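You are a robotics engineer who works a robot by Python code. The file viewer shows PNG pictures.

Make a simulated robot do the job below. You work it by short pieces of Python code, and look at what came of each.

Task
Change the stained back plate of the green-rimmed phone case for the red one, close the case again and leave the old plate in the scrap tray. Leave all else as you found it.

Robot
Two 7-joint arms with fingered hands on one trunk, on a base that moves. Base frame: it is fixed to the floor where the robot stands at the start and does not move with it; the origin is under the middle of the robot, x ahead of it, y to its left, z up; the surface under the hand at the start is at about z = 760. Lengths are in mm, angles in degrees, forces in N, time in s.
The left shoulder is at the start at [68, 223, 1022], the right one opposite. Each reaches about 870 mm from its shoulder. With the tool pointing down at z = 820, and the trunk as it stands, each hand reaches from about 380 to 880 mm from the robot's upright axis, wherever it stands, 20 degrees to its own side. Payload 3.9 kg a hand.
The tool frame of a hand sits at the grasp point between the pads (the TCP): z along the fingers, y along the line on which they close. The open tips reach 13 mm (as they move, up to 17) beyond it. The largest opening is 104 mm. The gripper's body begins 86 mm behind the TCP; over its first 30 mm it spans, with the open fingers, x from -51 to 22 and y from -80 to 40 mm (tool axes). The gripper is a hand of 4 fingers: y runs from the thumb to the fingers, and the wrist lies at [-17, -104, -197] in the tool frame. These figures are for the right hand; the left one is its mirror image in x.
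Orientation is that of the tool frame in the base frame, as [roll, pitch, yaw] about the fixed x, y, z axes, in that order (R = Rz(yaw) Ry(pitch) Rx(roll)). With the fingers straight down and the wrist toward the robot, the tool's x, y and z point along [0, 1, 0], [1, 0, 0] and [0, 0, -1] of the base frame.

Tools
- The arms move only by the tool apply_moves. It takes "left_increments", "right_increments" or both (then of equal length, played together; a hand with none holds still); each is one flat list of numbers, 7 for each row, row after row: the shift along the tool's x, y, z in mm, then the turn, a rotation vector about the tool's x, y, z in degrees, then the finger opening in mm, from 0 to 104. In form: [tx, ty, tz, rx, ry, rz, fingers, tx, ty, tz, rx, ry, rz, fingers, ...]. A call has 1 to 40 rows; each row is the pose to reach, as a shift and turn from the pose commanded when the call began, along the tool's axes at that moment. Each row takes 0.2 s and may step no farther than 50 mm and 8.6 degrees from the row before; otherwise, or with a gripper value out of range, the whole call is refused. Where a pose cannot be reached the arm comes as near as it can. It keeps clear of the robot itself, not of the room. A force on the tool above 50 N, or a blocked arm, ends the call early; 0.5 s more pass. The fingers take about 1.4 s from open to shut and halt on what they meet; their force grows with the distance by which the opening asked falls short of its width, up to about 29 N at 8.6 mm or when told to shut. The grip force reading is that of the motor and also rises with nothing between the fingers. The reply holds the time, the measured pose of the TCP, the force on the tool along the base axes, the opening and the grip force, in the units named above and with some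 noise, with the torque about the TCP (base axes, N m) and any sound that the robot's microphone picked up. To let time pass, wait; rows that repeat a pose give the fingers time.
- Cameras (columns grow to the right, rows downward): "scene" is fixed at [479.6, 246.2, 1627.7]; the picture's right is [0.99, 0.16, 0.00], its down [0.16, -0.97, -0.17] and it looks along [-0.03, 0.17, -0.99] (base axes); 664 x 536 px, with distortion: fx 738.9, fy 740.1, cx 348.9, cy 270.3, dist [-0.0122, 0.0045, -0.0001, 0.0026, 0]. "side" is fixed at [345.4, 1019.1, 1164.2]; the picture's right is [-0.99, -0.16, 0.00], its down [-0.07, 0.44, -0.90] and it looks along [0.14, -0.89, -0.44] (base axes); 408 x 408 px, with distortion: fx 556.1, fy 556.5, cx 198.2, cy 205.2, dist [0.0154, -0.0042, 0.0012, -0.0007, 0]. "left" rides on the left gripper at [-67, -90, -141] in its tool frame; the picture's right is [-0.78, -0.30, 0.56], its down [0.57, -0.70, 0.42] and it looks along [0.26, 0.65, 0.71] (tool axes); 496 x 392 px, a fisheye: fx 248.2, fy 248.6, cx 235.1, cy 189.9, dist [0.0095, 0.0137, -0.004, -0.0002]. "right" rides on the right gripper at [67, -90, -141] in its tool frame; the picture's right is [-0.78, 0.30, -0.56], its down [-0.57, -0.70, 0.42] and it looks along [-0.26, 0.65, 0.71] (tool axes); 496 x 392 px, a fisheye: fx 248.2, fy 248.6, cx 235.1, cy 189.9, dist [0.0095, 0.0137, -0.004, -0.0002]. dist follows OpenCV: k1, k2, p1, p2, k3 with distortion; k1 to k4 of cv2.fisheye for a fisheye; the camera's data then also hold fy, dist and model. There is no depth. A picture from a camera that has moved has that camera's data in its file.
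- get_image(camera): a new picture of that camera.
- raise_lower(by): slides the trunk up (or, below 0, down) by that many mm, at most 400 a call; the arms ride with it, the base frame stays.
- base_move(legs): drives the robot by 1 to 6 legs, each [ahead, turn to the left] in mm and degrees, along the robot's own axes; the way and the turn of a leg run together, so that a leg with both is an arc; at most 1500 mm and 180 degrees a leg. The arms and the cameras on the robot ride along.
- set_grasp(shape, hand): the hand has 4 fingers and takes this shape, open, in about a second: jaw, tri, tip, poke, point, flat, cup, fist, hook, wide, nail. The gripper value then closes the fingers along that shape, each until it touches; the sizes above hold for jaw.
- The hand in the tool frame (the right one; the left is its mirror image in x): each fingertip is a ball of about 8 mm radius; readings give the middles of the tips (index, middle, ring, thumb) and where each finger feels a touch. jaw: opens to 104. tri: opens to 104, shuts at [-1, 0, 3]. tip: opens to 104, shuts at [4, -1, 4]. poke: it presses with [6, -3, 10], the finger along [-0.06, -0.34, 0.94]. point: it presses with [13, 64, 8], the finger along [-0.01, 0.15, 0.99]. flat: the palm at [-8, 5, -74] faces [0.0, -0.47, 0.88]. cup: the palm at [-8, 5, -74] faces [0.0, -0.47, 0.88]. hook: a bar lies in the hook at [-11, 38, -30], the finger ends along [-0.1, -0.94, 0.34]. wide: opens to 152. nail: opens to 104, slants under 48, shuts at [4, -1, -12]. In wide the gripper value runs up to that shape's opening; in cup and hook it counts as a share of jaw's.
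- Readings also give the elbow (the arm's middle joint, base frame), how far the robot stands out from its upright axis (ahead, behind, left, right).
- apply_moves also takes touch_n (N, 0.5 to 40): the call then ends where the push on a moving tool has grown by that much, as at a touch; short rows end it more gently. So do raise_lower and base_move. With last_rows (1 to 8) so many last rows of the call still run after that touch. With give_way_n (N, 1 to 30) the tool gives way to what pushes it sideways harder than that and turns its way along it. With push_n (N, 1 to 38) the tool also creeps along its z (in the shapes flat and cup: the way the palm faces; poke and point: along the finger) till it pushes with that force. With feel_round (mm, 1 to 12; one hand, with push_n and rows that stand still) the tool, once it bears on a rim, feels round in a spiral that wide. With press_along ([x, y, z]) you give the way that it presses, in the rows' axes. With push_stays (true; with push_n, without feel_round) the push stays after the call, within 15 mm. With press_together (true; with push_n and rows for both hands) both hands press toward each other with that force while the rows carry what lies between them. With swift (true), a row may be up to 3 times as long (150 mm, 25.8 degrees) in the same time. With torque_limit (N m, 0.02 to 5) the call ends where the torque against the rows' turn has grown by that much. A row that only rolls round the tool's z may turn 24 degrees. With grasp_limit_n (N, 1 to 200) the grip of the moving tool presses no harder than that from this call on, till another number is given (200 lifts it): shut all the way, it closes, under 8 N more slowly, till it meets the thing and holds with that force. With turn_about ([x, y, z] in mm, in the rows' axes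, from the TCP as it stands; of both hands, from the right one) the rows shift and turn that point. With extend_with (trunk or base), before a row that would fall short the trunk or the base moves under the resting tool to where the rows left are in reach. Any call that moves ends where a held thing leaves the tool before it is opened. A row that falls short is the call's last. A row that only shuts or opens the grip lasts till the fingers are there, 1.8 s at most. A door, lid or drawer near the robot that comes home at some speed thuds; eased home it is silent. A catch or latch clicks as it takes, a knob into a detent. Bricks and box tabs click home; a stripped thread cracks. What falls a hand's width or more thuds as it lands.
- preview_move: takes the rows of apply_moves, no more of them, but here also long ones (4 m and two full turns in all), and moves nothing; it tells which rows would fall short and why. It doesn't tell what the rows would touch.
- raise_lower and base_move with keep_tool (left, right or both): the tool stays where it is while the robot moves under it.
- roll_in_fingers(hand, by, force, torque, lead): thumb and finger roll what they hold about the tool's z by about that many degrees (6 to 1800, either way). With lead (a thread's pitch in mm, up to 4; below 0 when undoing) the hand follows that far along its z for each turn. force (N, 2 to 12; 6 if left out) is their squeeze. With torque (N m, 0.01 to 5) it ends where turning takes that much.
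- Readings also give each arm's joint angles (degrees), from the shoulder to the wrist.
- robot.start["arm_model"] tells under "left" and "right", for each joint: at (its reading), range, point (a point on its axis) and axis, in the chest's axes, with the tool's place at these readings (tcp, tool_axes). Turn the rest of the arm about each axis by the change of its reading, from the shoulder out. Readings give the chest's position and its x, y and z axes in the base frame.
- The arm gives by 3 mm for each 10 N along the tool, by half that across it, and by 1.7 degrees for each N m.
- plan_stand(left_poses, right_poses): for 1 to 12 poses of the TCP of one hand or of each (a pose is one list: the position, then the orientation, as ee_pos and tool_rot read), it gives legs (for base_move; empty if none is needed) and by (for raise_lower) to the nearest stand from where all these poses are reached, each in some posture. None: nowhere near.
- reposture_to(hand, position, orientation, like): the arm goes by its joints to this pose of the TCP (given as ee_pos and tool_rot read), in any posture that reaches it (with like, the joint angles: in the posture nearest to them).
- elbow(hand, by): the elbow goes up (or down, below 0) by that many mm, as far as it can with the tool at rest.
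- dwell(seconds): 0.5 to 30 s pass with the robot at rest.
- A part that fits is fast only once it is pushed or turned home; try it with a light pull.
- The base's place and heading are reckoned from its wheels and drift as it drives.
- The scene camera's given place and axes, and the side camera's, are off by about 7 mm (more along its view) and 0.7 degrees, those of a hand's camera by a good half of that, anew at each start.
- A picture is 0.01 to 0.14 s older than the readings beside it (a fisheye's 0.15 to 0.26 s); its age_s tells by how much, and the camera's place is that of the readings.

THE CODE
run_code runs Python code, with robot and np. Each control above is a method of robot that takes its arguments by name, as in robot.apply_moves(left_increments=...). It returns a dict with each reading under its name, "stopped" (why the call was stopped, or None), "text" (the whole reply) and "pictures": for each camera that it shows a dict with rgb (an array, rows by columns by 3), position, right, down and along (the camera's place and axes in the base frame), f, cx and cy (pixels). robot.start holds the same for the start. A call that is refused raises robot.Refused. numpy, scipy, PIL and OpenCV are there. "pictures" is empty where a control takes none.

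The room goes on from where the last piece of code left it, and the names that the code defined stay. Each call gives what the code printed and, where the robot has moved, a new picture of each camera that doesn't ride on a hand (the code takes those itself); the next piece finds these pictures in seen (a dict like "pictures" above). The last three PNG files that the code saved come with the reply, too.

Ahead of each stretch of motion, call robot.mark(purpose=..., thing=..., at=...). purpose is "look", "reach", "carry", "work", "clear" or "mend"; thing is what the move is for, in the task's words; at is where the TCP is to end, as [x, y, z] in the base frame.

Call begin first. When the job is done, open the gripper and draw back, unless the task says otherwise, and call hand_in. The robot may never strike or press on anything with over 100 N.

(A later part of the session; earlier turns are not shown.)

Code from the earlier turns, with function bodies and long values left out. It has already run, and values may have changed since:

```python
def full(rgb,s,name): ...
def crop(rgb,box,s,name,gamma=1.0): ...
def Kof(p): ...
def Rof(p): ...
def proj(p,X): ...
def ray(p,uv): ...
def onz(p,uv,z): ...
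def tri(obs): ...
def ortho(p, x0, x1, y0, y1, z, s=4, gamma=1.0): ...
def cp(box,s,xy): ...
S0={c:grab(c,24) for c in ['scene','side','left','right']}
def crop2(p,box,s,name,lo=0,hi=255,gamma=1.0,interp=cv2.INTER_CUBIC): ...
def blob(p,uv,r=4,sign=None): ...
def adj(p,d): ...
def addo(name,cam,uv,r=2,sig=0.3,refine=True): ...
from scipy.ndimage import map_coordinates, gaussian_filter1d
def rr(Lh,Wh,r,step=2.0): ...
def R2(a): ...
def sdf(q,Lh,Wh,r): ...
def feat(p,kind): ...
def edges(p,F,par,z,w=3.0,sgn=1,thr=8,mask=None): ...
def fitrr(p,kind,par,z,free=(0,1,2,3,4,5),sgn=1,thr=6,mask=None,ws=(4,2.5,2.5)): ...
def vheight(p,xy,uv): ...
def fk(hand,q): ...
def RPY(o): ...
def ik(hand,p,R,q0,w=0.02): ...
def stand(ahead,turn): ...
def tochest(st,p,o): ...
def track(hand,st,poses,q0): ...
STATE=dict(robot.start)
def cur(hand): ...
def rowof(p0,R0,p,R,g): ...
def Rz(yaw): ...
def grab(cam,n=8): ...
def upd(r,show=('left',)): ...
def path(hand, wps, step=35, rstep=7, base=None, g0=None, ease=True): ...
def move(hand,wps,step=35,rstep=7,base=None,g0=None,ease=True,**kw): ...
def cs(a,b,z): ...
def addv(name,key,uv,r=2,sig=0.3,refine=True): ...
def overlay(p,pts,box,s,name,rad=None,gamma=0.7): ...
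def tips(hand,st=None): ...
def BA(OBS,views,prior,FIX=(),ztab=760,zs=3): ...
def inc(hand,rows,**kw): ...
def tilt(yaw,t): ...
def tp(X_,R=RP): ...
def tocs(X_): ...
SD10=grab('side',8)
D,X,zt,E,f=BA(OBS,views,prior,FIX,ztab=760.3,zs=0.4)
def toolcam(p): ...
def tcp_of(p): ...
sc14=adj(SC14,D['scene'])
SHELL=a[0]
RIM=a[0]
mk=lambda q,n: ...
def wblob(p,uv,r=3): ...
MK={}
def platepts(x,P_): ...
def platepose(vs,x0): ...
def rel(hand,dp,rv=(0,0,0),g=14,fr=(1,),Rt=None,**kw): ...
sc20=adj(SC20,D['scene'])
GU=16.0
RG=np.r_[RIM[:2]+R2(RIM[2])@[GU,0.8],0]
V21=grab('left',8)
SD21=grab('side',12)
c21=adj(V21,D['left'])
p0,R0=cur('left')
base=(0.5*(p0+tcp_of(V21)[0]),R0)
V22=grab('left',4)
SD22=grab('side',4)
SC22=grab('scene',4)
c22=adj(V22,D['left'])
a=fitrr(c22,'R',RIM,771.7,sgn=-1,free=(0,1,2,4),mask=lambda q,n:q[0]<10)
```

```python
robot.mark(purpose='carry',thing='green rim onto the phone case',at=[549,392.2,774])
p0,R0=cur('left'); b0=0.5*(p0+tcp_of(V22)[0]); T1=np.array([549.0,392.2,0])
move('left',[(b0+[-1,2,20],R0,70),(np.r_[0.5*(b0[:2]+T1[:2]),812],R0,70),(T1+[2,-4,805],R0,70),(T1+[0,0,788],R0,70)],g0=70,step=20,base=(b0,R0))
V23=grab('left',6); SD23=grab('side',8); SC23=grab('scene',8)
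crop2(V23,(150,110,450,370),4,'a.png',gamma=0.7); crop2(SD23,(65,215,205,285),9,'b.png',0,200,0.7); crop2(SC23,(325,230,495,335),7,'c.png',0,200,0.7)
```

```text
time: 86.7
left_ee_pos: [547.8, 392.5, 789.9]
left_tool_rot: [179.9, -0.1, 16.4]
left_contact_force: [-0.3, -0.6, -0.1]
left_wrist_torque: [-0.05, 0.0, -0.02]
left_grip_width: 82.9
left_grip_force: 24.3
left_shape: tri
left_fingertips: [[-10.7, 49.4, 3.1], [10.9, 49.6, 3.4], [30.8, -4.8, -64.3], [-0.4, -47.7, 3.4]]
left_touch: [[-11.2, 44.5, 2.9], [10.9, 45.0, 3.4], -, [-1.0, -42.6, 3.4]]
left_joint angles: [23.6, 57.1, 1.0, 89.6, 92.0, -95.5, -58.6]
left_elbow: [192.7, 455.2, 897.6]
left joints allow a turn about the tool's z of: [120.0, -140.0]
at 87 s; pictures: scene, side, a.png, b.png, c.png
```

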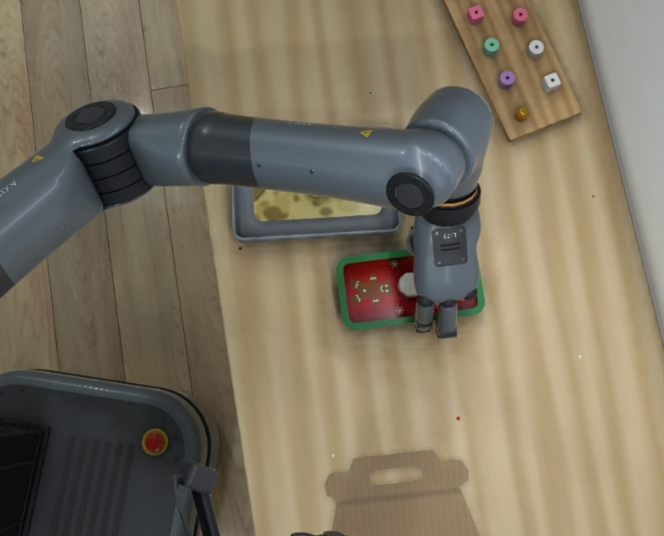

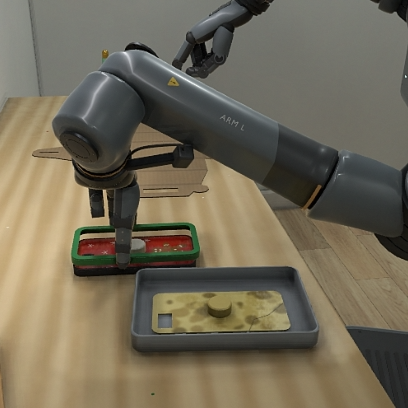

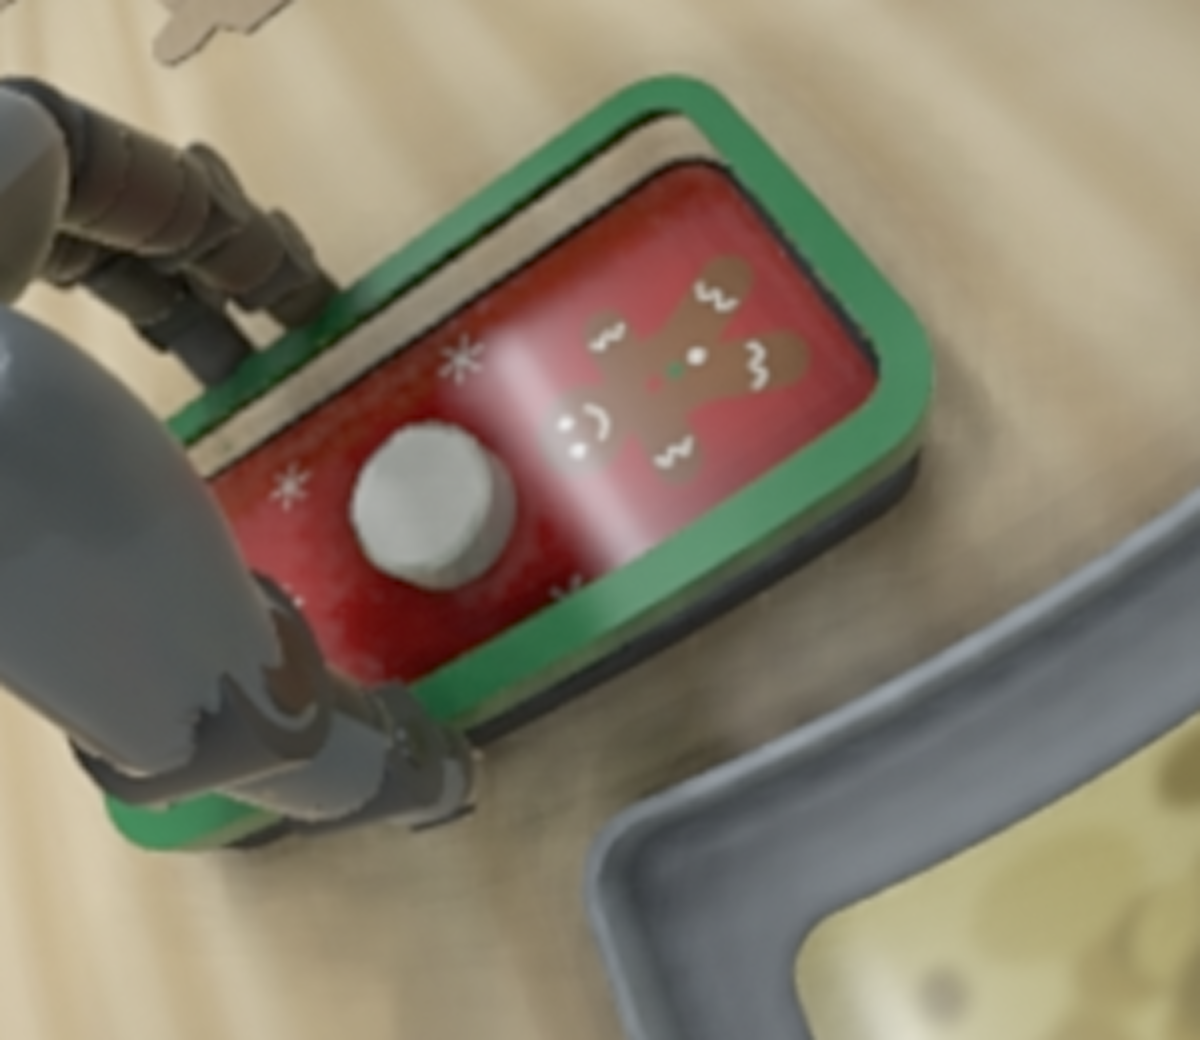

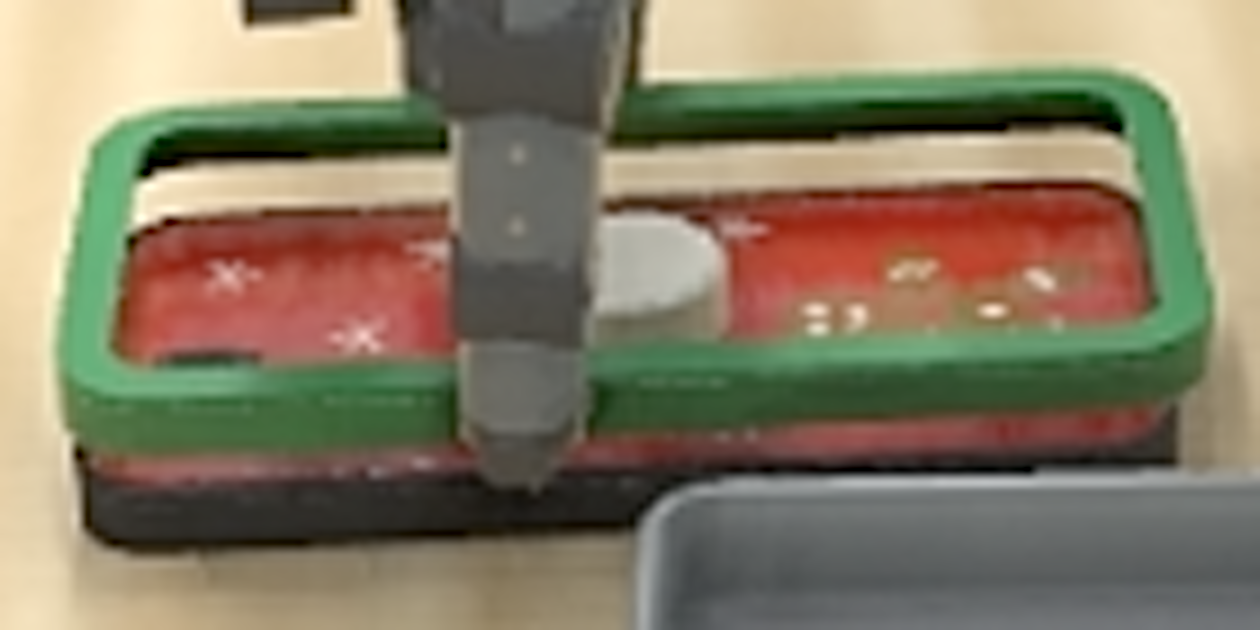

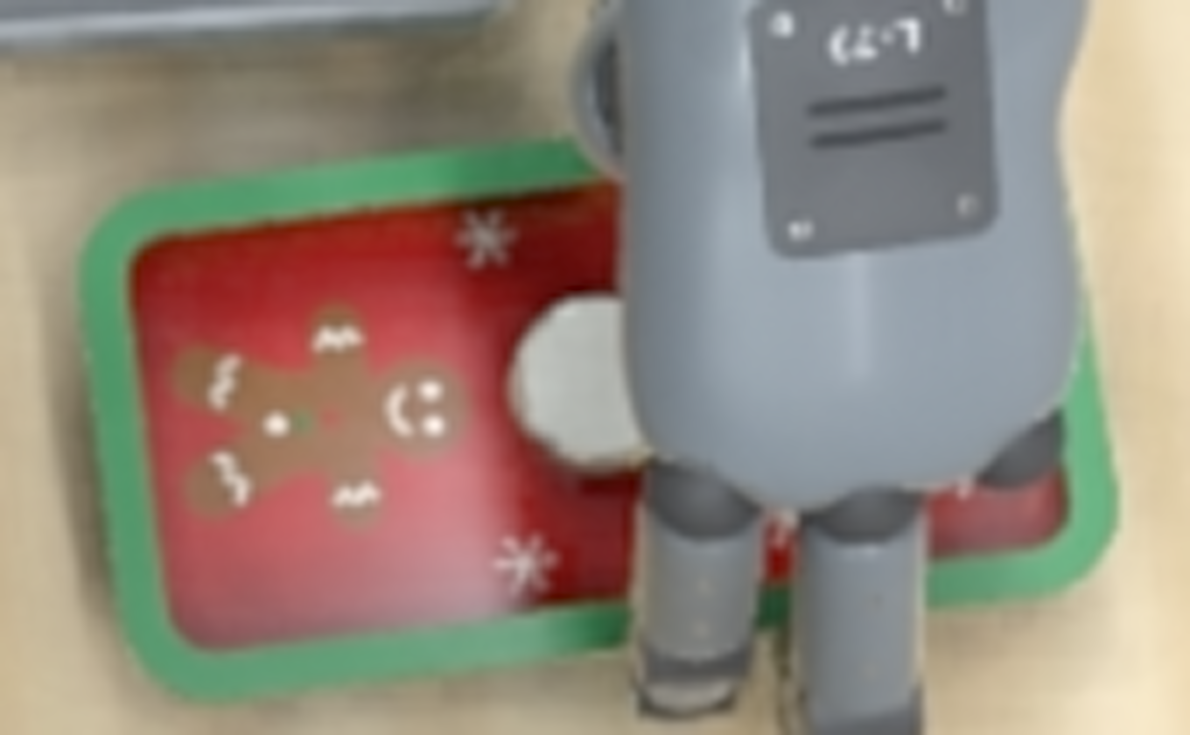

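```python
sc23=adj(SC23,D['scene']); sd23=adj(SD23,D['side']); c23=adj(V23,D['left'])
print(tcp_of(V23)[0])
mk=lambda q,n:q[0]<-5 or (q[0]>55 and q[1]<-12)
ref_in=fitrr(sc14,'green',RIM,771.5,sgn=-1); ref_out=fitrr(sc14,'green',[581,279.5,16.2,83.3,43.3,16],770.5); print(ref_in,ref_out)
for z in (788.5,789.5):
    print(z,'in',fitrr(sc23,'green',[532,387.5,15.1,*ref_in[0][3:]],z,sgn=-1,mask=mk,thr=4))
    print(z,'out',fitrr(sc23,'green',[532,387.5,15.1,*ref_out[0][3:]],z-1,mask=mk,thr=4))
# side camera: edge positions on the table (reference) and now
def sideprof(p,par,z):
    F=feat(p,'green'); out=[]
    for (uu,vv,nn) in [(-55,-43.3,-1),(55,-43.3,-1),(-55,35,-1),(55,35,-1)]:
        ts=np.arange(-8,8,.1); acc=0
        for du in np.arange(-8,8.1,1):
            XY=np.c_[np.full(len(ts),uu+du),vv+ts]@R2(par[2]).T+par[:2]; uv=proj(p,np.c_[XY,np.full(len(ts),z)])
            acc=acc+map_coordinates(F,[uv[:,1],uv[:,0]],order=1)
        g=np.gradient(gaussian_filter1d(acc,6,mode='nearest')); out.append(ts[g.argmax()])
    return np.array(out)
print(sideprof(adj(SD10,D['side']),RIM,771.5), sideprof(sd23,np.array([532,387.5,15.1]),789))
print('left plate',platepose([(c23,['s3','btn','s4'],7),(sc23,['s3','s1','btn'],5)],np.array([532.4,387.8,771.3,0,0,15]))[0])
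print('left rim',fitrr(c23,'green',[532,387.5,15.1,74.5,35,8.3],789,sgn=-1,free=(0,1,2,4),mask=lambda q,n:q[0]<5 and q[1]>-30))
print('left rim out',fitrr(c23,'green',[532,387.5,15.1,83.3,43.3,16],788.5,free=(0,1,2),mask=lambda q,n:q[0]<5 and q[1]<30))
```

```text
[549.46 389.89 789.08]
(array([581.79, 279.97,  16.09,  75.12,  35.38,   8.66]), 192, 0.05) (array([581.81, 280.  ,  16.09,  82.86,  43.02,  16.1 ]), 192, 0.05)
788.5 in (array([531.93, 385.17,  15.93,  75.08,  35.09,   8.7 ]), 110, 0.07)
788.5 out (array([531.91, 385.35,  15.94,  82.88,  43.11,  16.23]), 110, 0.07)
789.5 in (array([531.87, 385.  ,  15.93,  74.99,  35.05,   8.69]), 110, 0.07)
789.5 out (array([531.85, 385.18,  15.94,  82.78,  43.05,  16.21]), 110, 0.07)
[-4.9  4.5 -0.   3.4] [ 0.4  0.5  0.3 -0. ]
left plate [532.22 385.26 777.85  29.63  -5.89  11.72]
left rim (array([ 767.12, -443.55,   15.66,   74.5 ,  896.1 ,    8.3 ]), 41, 0.1)
left rim out (array([534.21, 385.92,  15.97,  83.3 ,  43.3 ,  16.  ]), 61, 0.04)
at 87 s; pictures: none, as the robot has not moved
```

```python
sc0=adj(S0['scene'],D['scene'])
r0=fitrr(sc0,'green',[542,392,16.8,82.9,43,16],772.3)[0]; print(r0)
h0=fitrr(sc0,'R',np.r_[r0[:2]+R2(r0[2])@[63,16.3],r0[2],4.66,9.86,2],770.5,free=(0,1),sgn=-1,ws=(1.5,1.2,1.2),thr=3); print(h0)
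o=(h0[0][:2]-r0[:2])@R2(r0[2]); print(o)
print('target from ring',np.array([588.79,419.04])-R2(15.25)@o)
print('shell now',fitrr(adj(SC22,D['scene']),'dark',SHELL,768.5,free=(0,1,2),ws=(1.5,1,1),mask=lambda q,n:q[0]<-45 and q[1]<-10), fitrr(sc14,'dark',SHELL,768.5,free=(0,1,2),ws=(1.5,1,1),mask=lambda q,n:q[0]<-45 and q[1]<-10))
for nm,p in [('20',sc20),('23',sc23)]:
    print(nm,[onz(p,wblob(p,proj(p,platepts(np.array([532.4,387.9,771.3,0,0,15]),MK[k]))[0],r),771.3)[0][:2] for k,r in [('btn',2),('s3',5)]])
```

```text
[541.94 392.36  16.78  83.04  43.22  16.42]
(array([597.37, 425.68,  16.78,   4.66,   9.86,   2.  ]), 192, 0.17)
[62.68 15.89]
target from ring [532.49 387.22]
shell now (array([531.79, 387.17,  15.07,  81.04,  40.55,  15.54]), 23, 0.06) (array([531.74, 387.25,  15.29,  81.04,  40.55,  15.54]), 23, 0.07)
20 [array([480.5 , 374.28]), array([524.84, 356.43])]
23 [array([480.56, 374.19]), array([520.39, 356.14])]
at 87 s; pictures: none, as the robot has not moved
```

```python
rel('left',[0.65,1.95,-4.2],[0,0,-0.83],g=70,fr=(0.5,1))
def rimpose(z):
    p=adj(grab('scene',6),D['scene'])
    a=fitrr(p,'green',[532.5,387.4,15.1,*ref_in[0][3:]],z,sgn=-1,mask=mk,thr=4); b=fitrr(p,'green',[532.5,387.4,15.1,*ref_out[0][3:]],z-1,mask=mk,thr=4)
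    print(a,b,sep='\n'); return b[0]
rp=rimpose(784.8)
SD24=grab('side',6); print(sideprof(adj(SD24,D['side']),rp,784.8))
crop2(SD24,(65,215,205,285),9,'b.png',0,200,0.7)
V24=grab('left',4); crop2(V24,(150,110,450,370),4,'a.png',gamma=0.7)
```

```text
time: 87.4
left_ee_pos: [549.6, 393.6, 786.4]
left_tool_rot: [-179.7, -0.2, 15.7]
left_contact_force: [-0.4, -0.2, 0.4]
left_wrist_torque: [0.06, 0.0, -0.01]
left_grip_width: 82.9
left_grip_force: 23.3
left_shape: tri
left_fingertips: [[-10.7, 49.4, 3.1], [10.9, 49.6, 3.4], [30.8, -4.8, -64.3], [-0.4, -47.7, 3.4]]
left_touch: [[-11.4, 44.7, 3.2], [10.8, 45.4, 4.0], -, [0.0, -42.3, 3.1]]
left_joint angles: [24.1, 57.0, 0.4, 88.6, 91.8, -95.8, -59.8]
left_elbow: [195.4, 458.1, 899.6]
left joints allow a turn about the tool's z of: [120.0, -210.0]
(array([532.51, 387.32,  15.09,  75.07,  35.12,   8.79]), 110, 0.08)
(array([532.51, 387.59,  15.12,  82.93,  43.18,  16.36]), 110, 0.04)
[1.8 1.  2.2 0.4]
at 87 s; pictures: scene, side, b.png, a.png
```

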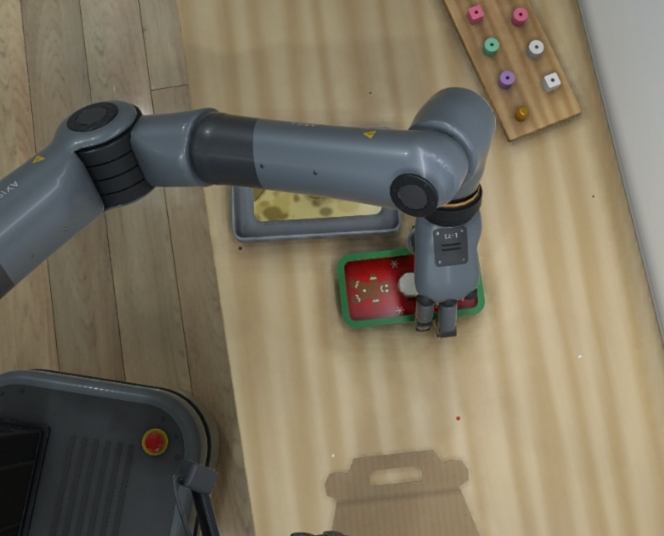

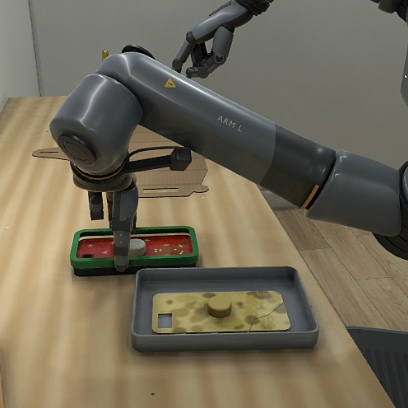

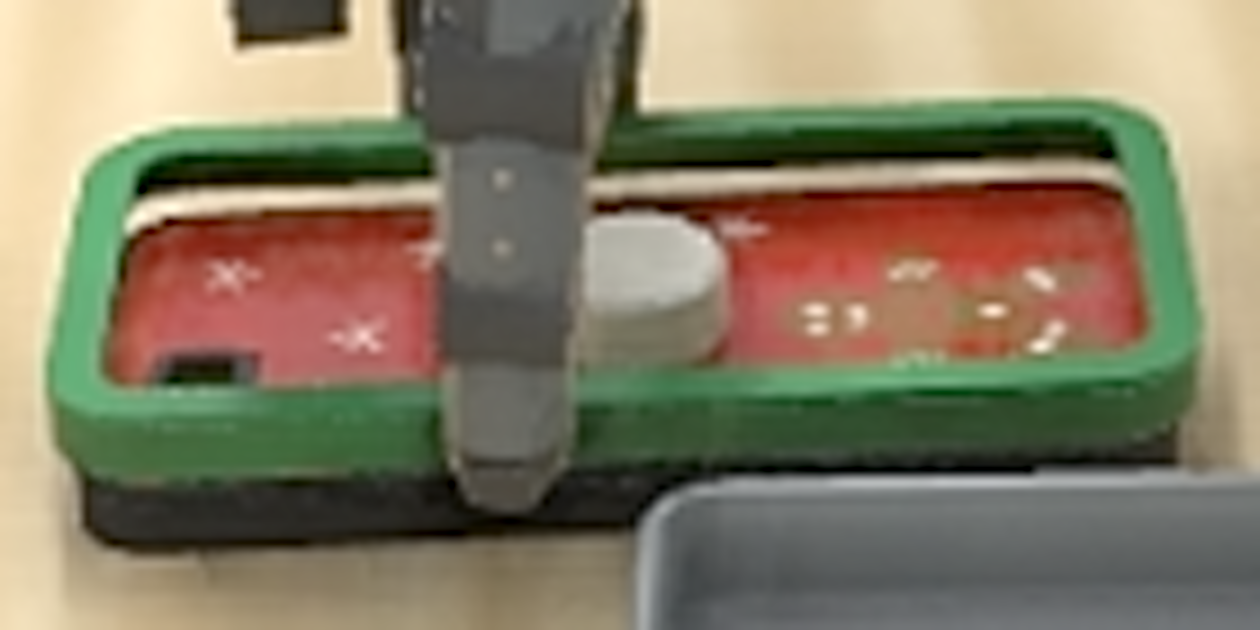

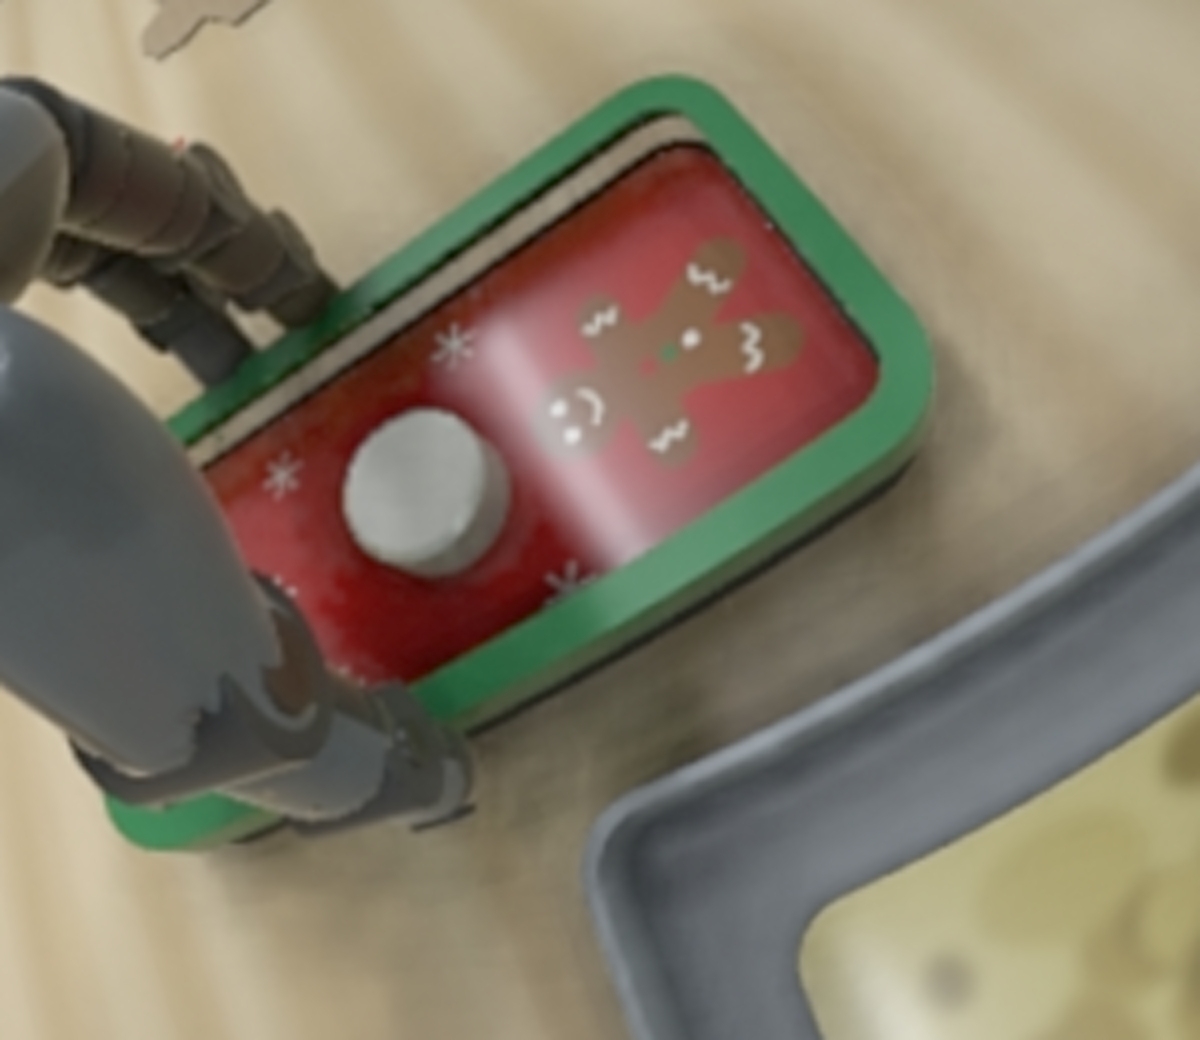

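```python
Rt=cur('left')[1]
rows=[list(Rt.T@np.array([0,0,-z]))+[0,0,0,70] for z in np.arange(1.5,14.1,1.5)]
inc('left',rows,touch_n=4)
rp=rimpose(STATE['left_ee_pos'][2]-0.5)
SD25=grab('side',6); print(sideprof(adj(SD25,D['side']),rp,773.3), sideprof(adj(S0['side'],D['side']),r0,773.3))
crop2(SD25,(65,215,205,285),9,'b.png',0,200,0.7)
V25=grab('left',4); crop2(V25,(150,110,450,370),4,'a.png',gamma=0.7)
```

```text
time: 90.0
left_ee_pos: [549.1, 393.6, 774.6]
left_tool_rot: [-179.7, -0.2, 15.7]
left_contact_force: [0.5, 0.2, 0.3]
left_wrist_torque: [-0.04, 0.03, 0.01]
left_grip_width: 82.8
left_grip_force: 23.7
left_shape: tri
left_fingertips: [[-10.7, 49.4, 3.1], [10.9, 49.6, 3.4], [30.8, -4.8, -64.3], [-0.4, -47.7, 3.4]]
left_touch: [[-10.8, 45.7, 3.5], [11.0, 45.8, 2.9], -, [0.2, -41.7, 3.2]]
left_joint angles: [23.4, 56.4, -0.1, 88.2, 91.2, -94.9, -60.8]
left_elbow: [194.8, 451.5, 895.3]
left joints allow a turn about the tool's z of: [120.0, -150.0]
heard: snap
stopped in row 9 (left hand): the force on the tool changed by as much as was asked; the commanded pose now lies on the row's line, as far along as the tool got
(array([532.68, 387.49,  15.18,  75.26,  35.29,   8.81]), 110, 0.07)
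(array([532.54, 387.63,  15.09,  82.86,  43.13,  16.19]), 110, 0.07)
[-0.2  0.5  0.5  0.9] [-0.2 -0.4  0.2  0.4]
at 90 s; pictures: scene, side, b.png, a.png
```

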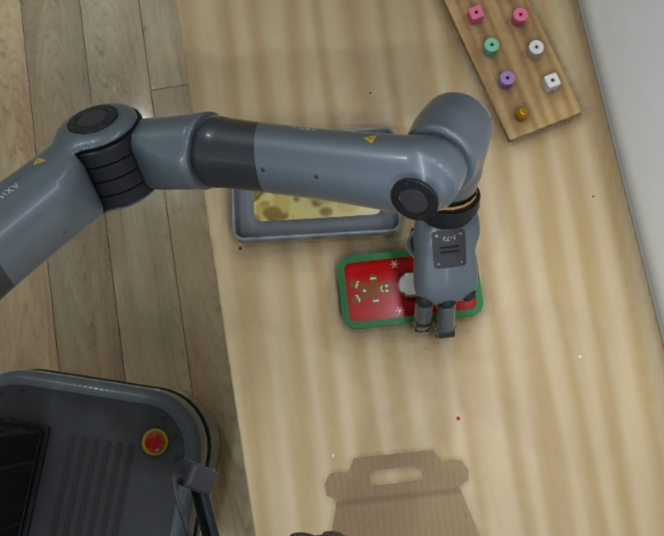

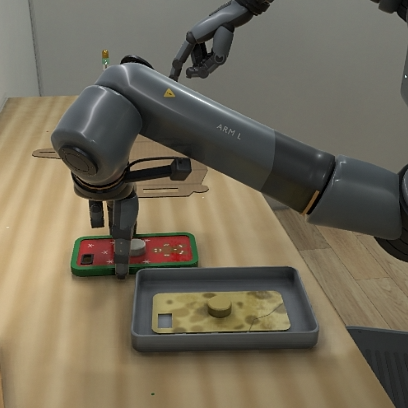

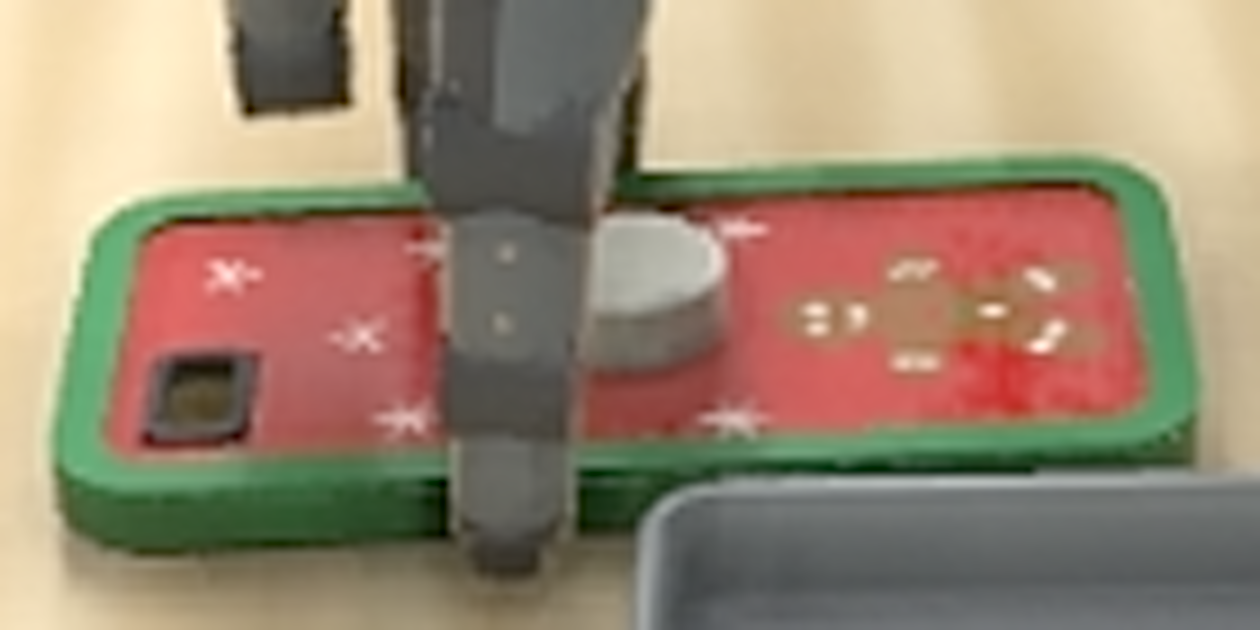

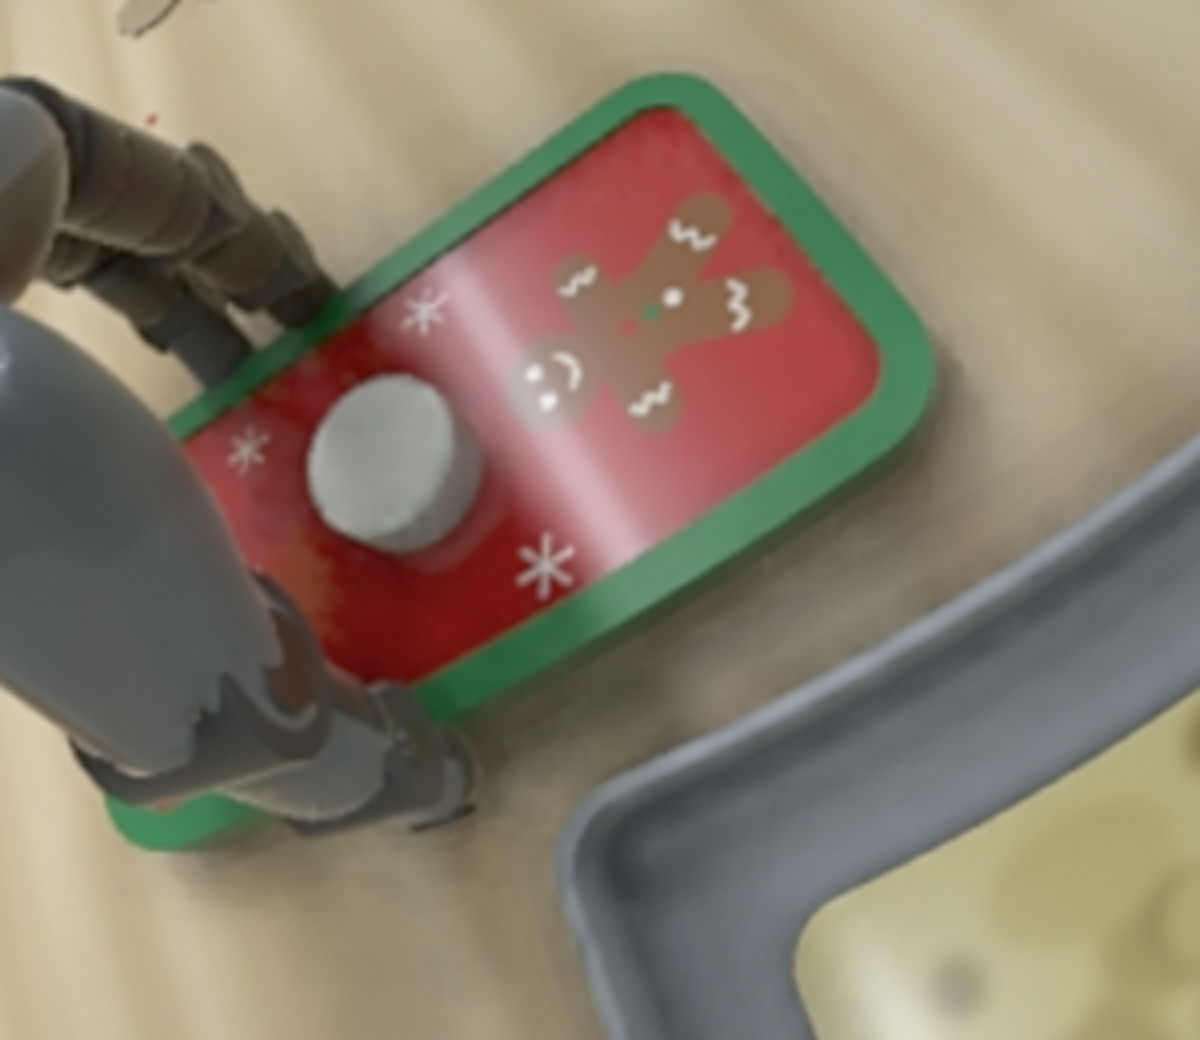

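```python
robot.mark(purpose='work',thing='try the closed phone case with a light lift',at=[554,396,781])
Rt=cur('left')[1]
rows=[list(Rt.T@np.array(d))+[0,0,0,70] for d in [(0,0,2),(0.5,0.2,5),(4.5,2.2,7)]]
inc('left',rows)
SD26=grab('side',6); crop2(SD26,(60,215,205,285),9,'b.png',0,200,0.7)
V26=grab('left',4); crop2(V26,(150,110,450,370),4,'a.png',gamma=0.7)
for k,r in [('btn',4),('s1',8)]:
    q=proj(adj(V25,D['left']),platepts(np.array([532.4,387.9,771.3,0,0,15]),MK[k]))[0]; print(k,wblob(V25,q,r),wblob(V26,q,r))
```

```text
time: 91.2
left_ee_pos: [552.8, 395.8, 779.5]
left_tool_rot: [-179.7, -0.2, 15.7]
left_contact_force: [-1.1, 0.3, -0.8]
left_wrist_torque: [-0.03, 0.03, 0.01]
left_grip_width: 82.8
left_grip_force: 24.2
left_shape: tri
left_fingertips: [[-10.7, 49.4, 3.1], [10.9, 49.6, 3.4], [30.8, -4.8, -64.3], [-0.4, -47.7, 3.4]]
left_touch: [[-11.6, 44.5, 3.0], [10.3, 45.2, 4.2], -, [0.0, -42.1, 2.7]]
left_joint angles: [24.8, 56.5, -0.4, 86.9, 91.2, -95.5, -61.0]
left_elbow: [195.4, 454.5, 897.7]
left joints allow a turn about the tool's z of: [120.0, -150.0]
btn [317.72 183.89] [318.78 185.63]
s1 [288.7  248.69] [294.77 243.82]
at 91 s; pictures: scene, side, b.png, a.png
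```

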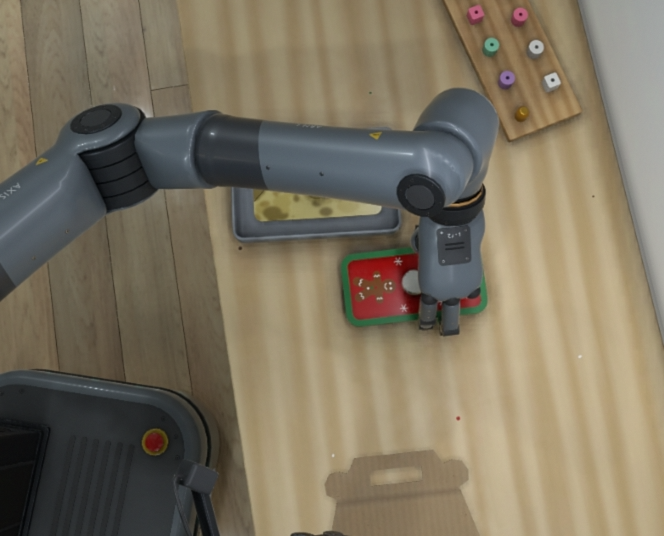

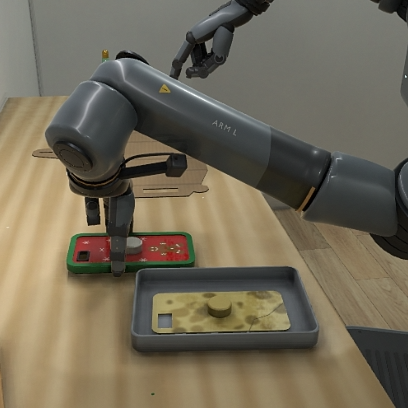

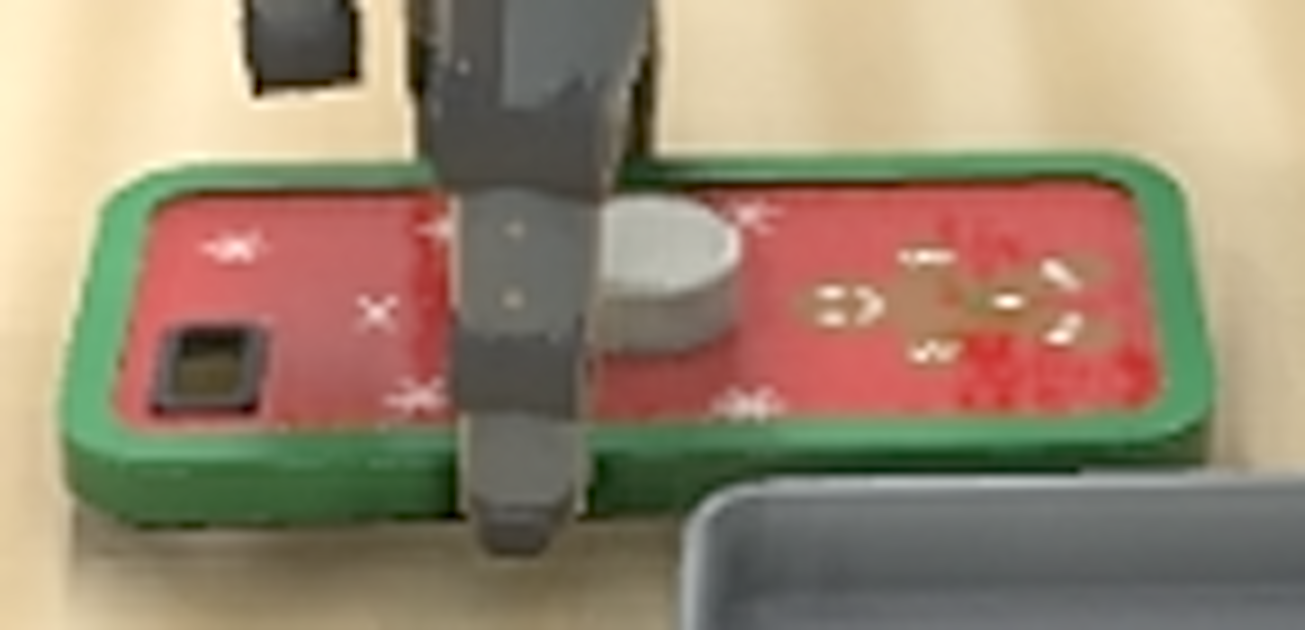

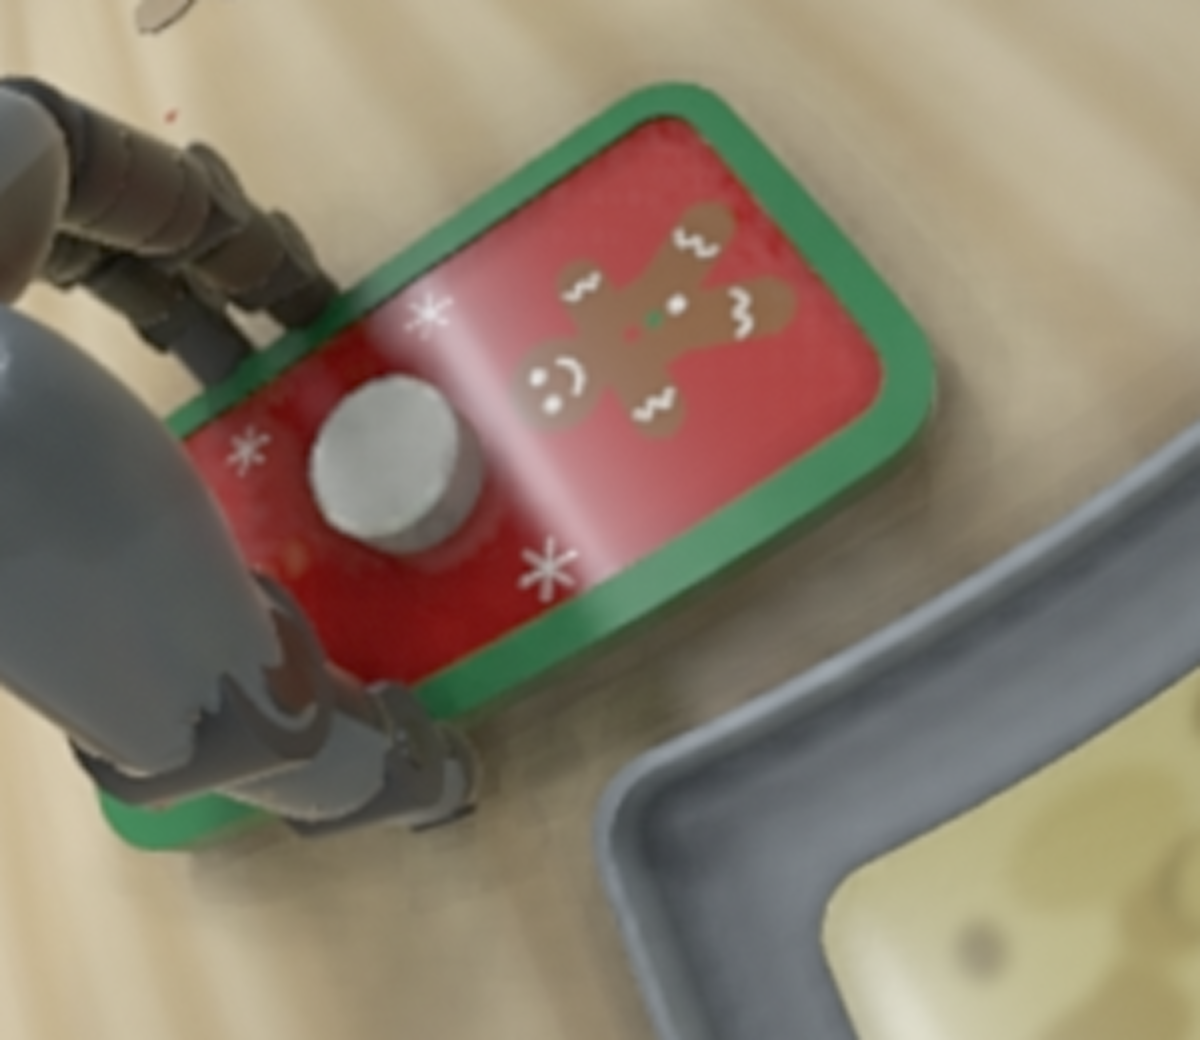

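```python
robot.mark(purpose='carry',thing='closed phone case back to its place',at=[558,398.5,774])
Rt=cur('left')[1]
rows=[list(Rt.T@np.array(d))+list(Rt.T@np.array([0,0,a]))+[70] for d,a in [((2.5,1.4,0),0.8),((4.6,2.8,-1.5),1.6),((4.8,2.9,-3.5),1.6),((4.8,2.9,-5.5),1.6),((4.8,2.9,-7.5),1.6),((4.8,2.9,-9.5),1.6)]]
inc('left',rows,touch_n=4)
```

```text
time: 93.1
left_ee_pos: [558.3, 399.8, 774.8]
left_tool_rot: [-179.8, -0.3, 16.8]
left_contact_force: [-0.1, -0.3, 1.5]
left_wrist_torque: [-0.03, 0.01, -0.02]
left_grip_width: 82.9
left_grip_force: 23.6
left_shape: tri
left_fingertips: [[-10.7, 49.4, 3.1], [10.9, 49.6, 3.4], [30.8, -4.8, -64.3], [-0.4, -47.7, 3.4]]
left_touch: [[-10.9, 45.0, 3.0], [11.2, 45.5, 4.5], -, [-0.3, -42.4, 2.2]]
left_joint angles: [25.4, 56.1, -0.9, 85.4, 90.3, -94.6, -61.0]
left_elbow: [200.9, 448.7, 896.6]
left joints allow a turn about the tool's z of: [120.0, -150.0]
stopped in row 6 (left hand): the force on the tool changed by as much as was asked; the commanded pose now lies on the row's line, as far along as the tool got
at 93 s; pictures: scene, side
```

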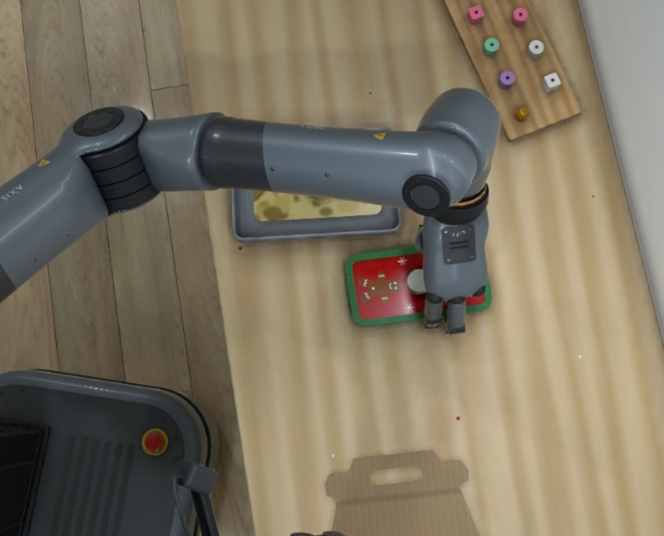

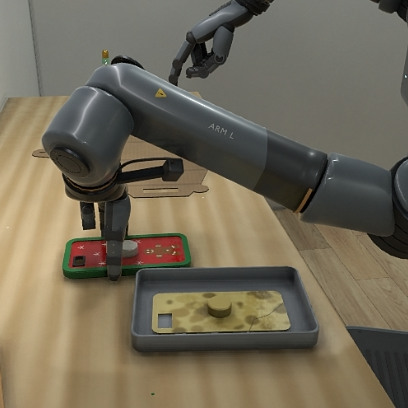

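```python
robot.mark(purpose='clear',thing='closed phone case',at=[440,450,930])
inc('left',[[0,0,-0.5,0,0,0,104]])
p0,R0=cur('left')
move('left',[(p0+[0,0,35],R0,104),(np.array([520,415,875]),35,104),(np.array([440,450,930]),65,104)],g0=104,step=30)
upd(robot.set_grasp(shape='jaw',hand='right'),('right',))
SCF=grab('scene',8); SDF=grab('side',8); VF=grab('left',4)
scf=adj(SCF,D['scene']); rf=fitrr(scf,'green',r0,772.3)[0]; print(r0,rf)
print(sideprof(adj(SDF,D['side']),rf,773.3), sideprof(adj(S0['side'],D['side']),r0,773.3))
crop2(SCF,(330,225,510,340),6,'a.png',gamma=0.85); crop2(SDF,(50,220,330,365),4,'b.png',gamma=0.8); full(VF['rgb'],2,'c.png')
```

```text
time: 94.7
left_ee_pos: [558.2, 398.6, 774.7]
left_tool_rot: [-179.8, -0.3, 16.8]
left_contact_force: [0.2, 0.4, -0.3]
left_wrist_torque: [0.0, 0.02, -0.04]
left_grip_width: 103.5
left_grip_force: 0.0
left_shape: tri
left_fingertips: [[-11.7, 59.2, 3.1], [11.9, 59.7, 4.3], [29.4, -6.8, -54.0], [0.1, -60.5, 1.1]]
left_joint angles: [25.4, 56.1, -1.0, 85.4, 90.3, -94.6, -61.0]
left_elbow: [200.9, 448.7, 896.6]
left joints allow a turn about the tool's z of: [120.0, -150.0]
time: 97.1
left_ee_pos: [440.5, 451.7, 931.8]
left_tool_rot: [-179.9, 0.3, 65.4]
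left_contact_force: [0.6, 0.4, -0.2]
left_wrist_torque: [-0.01, 0.03, 0.04]
left_grip_width: 103.3
left_grip_force: 0.0
left_shape: tri
left_fingertips: [[-11.7, 59.2, 3.1], [11.9, 59.7, 4.3], [29.4, -6.8, -54.0], [0.1, -60.5, 1.1]]
left_joint angles: [-4.2, 62.5, 39.4, 120.9, 85.8, -95.6, -7.2]
left_elbow: [76.0, 489.6, 907.3]
left joints allow a turn about the tool's z of: [90.0, -120.0]
time: 98.0
right_ee_pos: [473.0, 101.5, 929.2]
right_tool_rot: [-178.6, 0.8, 90.0]
right_contact_force: [-0.2, 0.8, -0.5]
right_wrist_torque: [-0.03, 0.0, 0.02]
right_grip_width: 97.1
right_grip_force: 0.0
right_shape: jaw
right_fingertips: [[12.6, 59.3, 3.4], [-10.7, 56.1, 4.8], [-34.1, 51.6, 1.9], [1.3, -52.6, 3.2]]
right_joint angles: [103.5, 35.7, -72.1, 97.8, -107.2, 89.4, -96.4]
right_elbow: [363.2, -256.3, 1141.1]
[541.94 392.36  16.78  83.04  43.22  16.42] [541.99 393.53  16.38  83.02  43.22  16.3 ]
[-0.3 -0.2  0.4  0.6] [-0.2 -0.4  0.2  0.4]
at 108 s; pictures: scene, side, a.png, b.png, c.png
```

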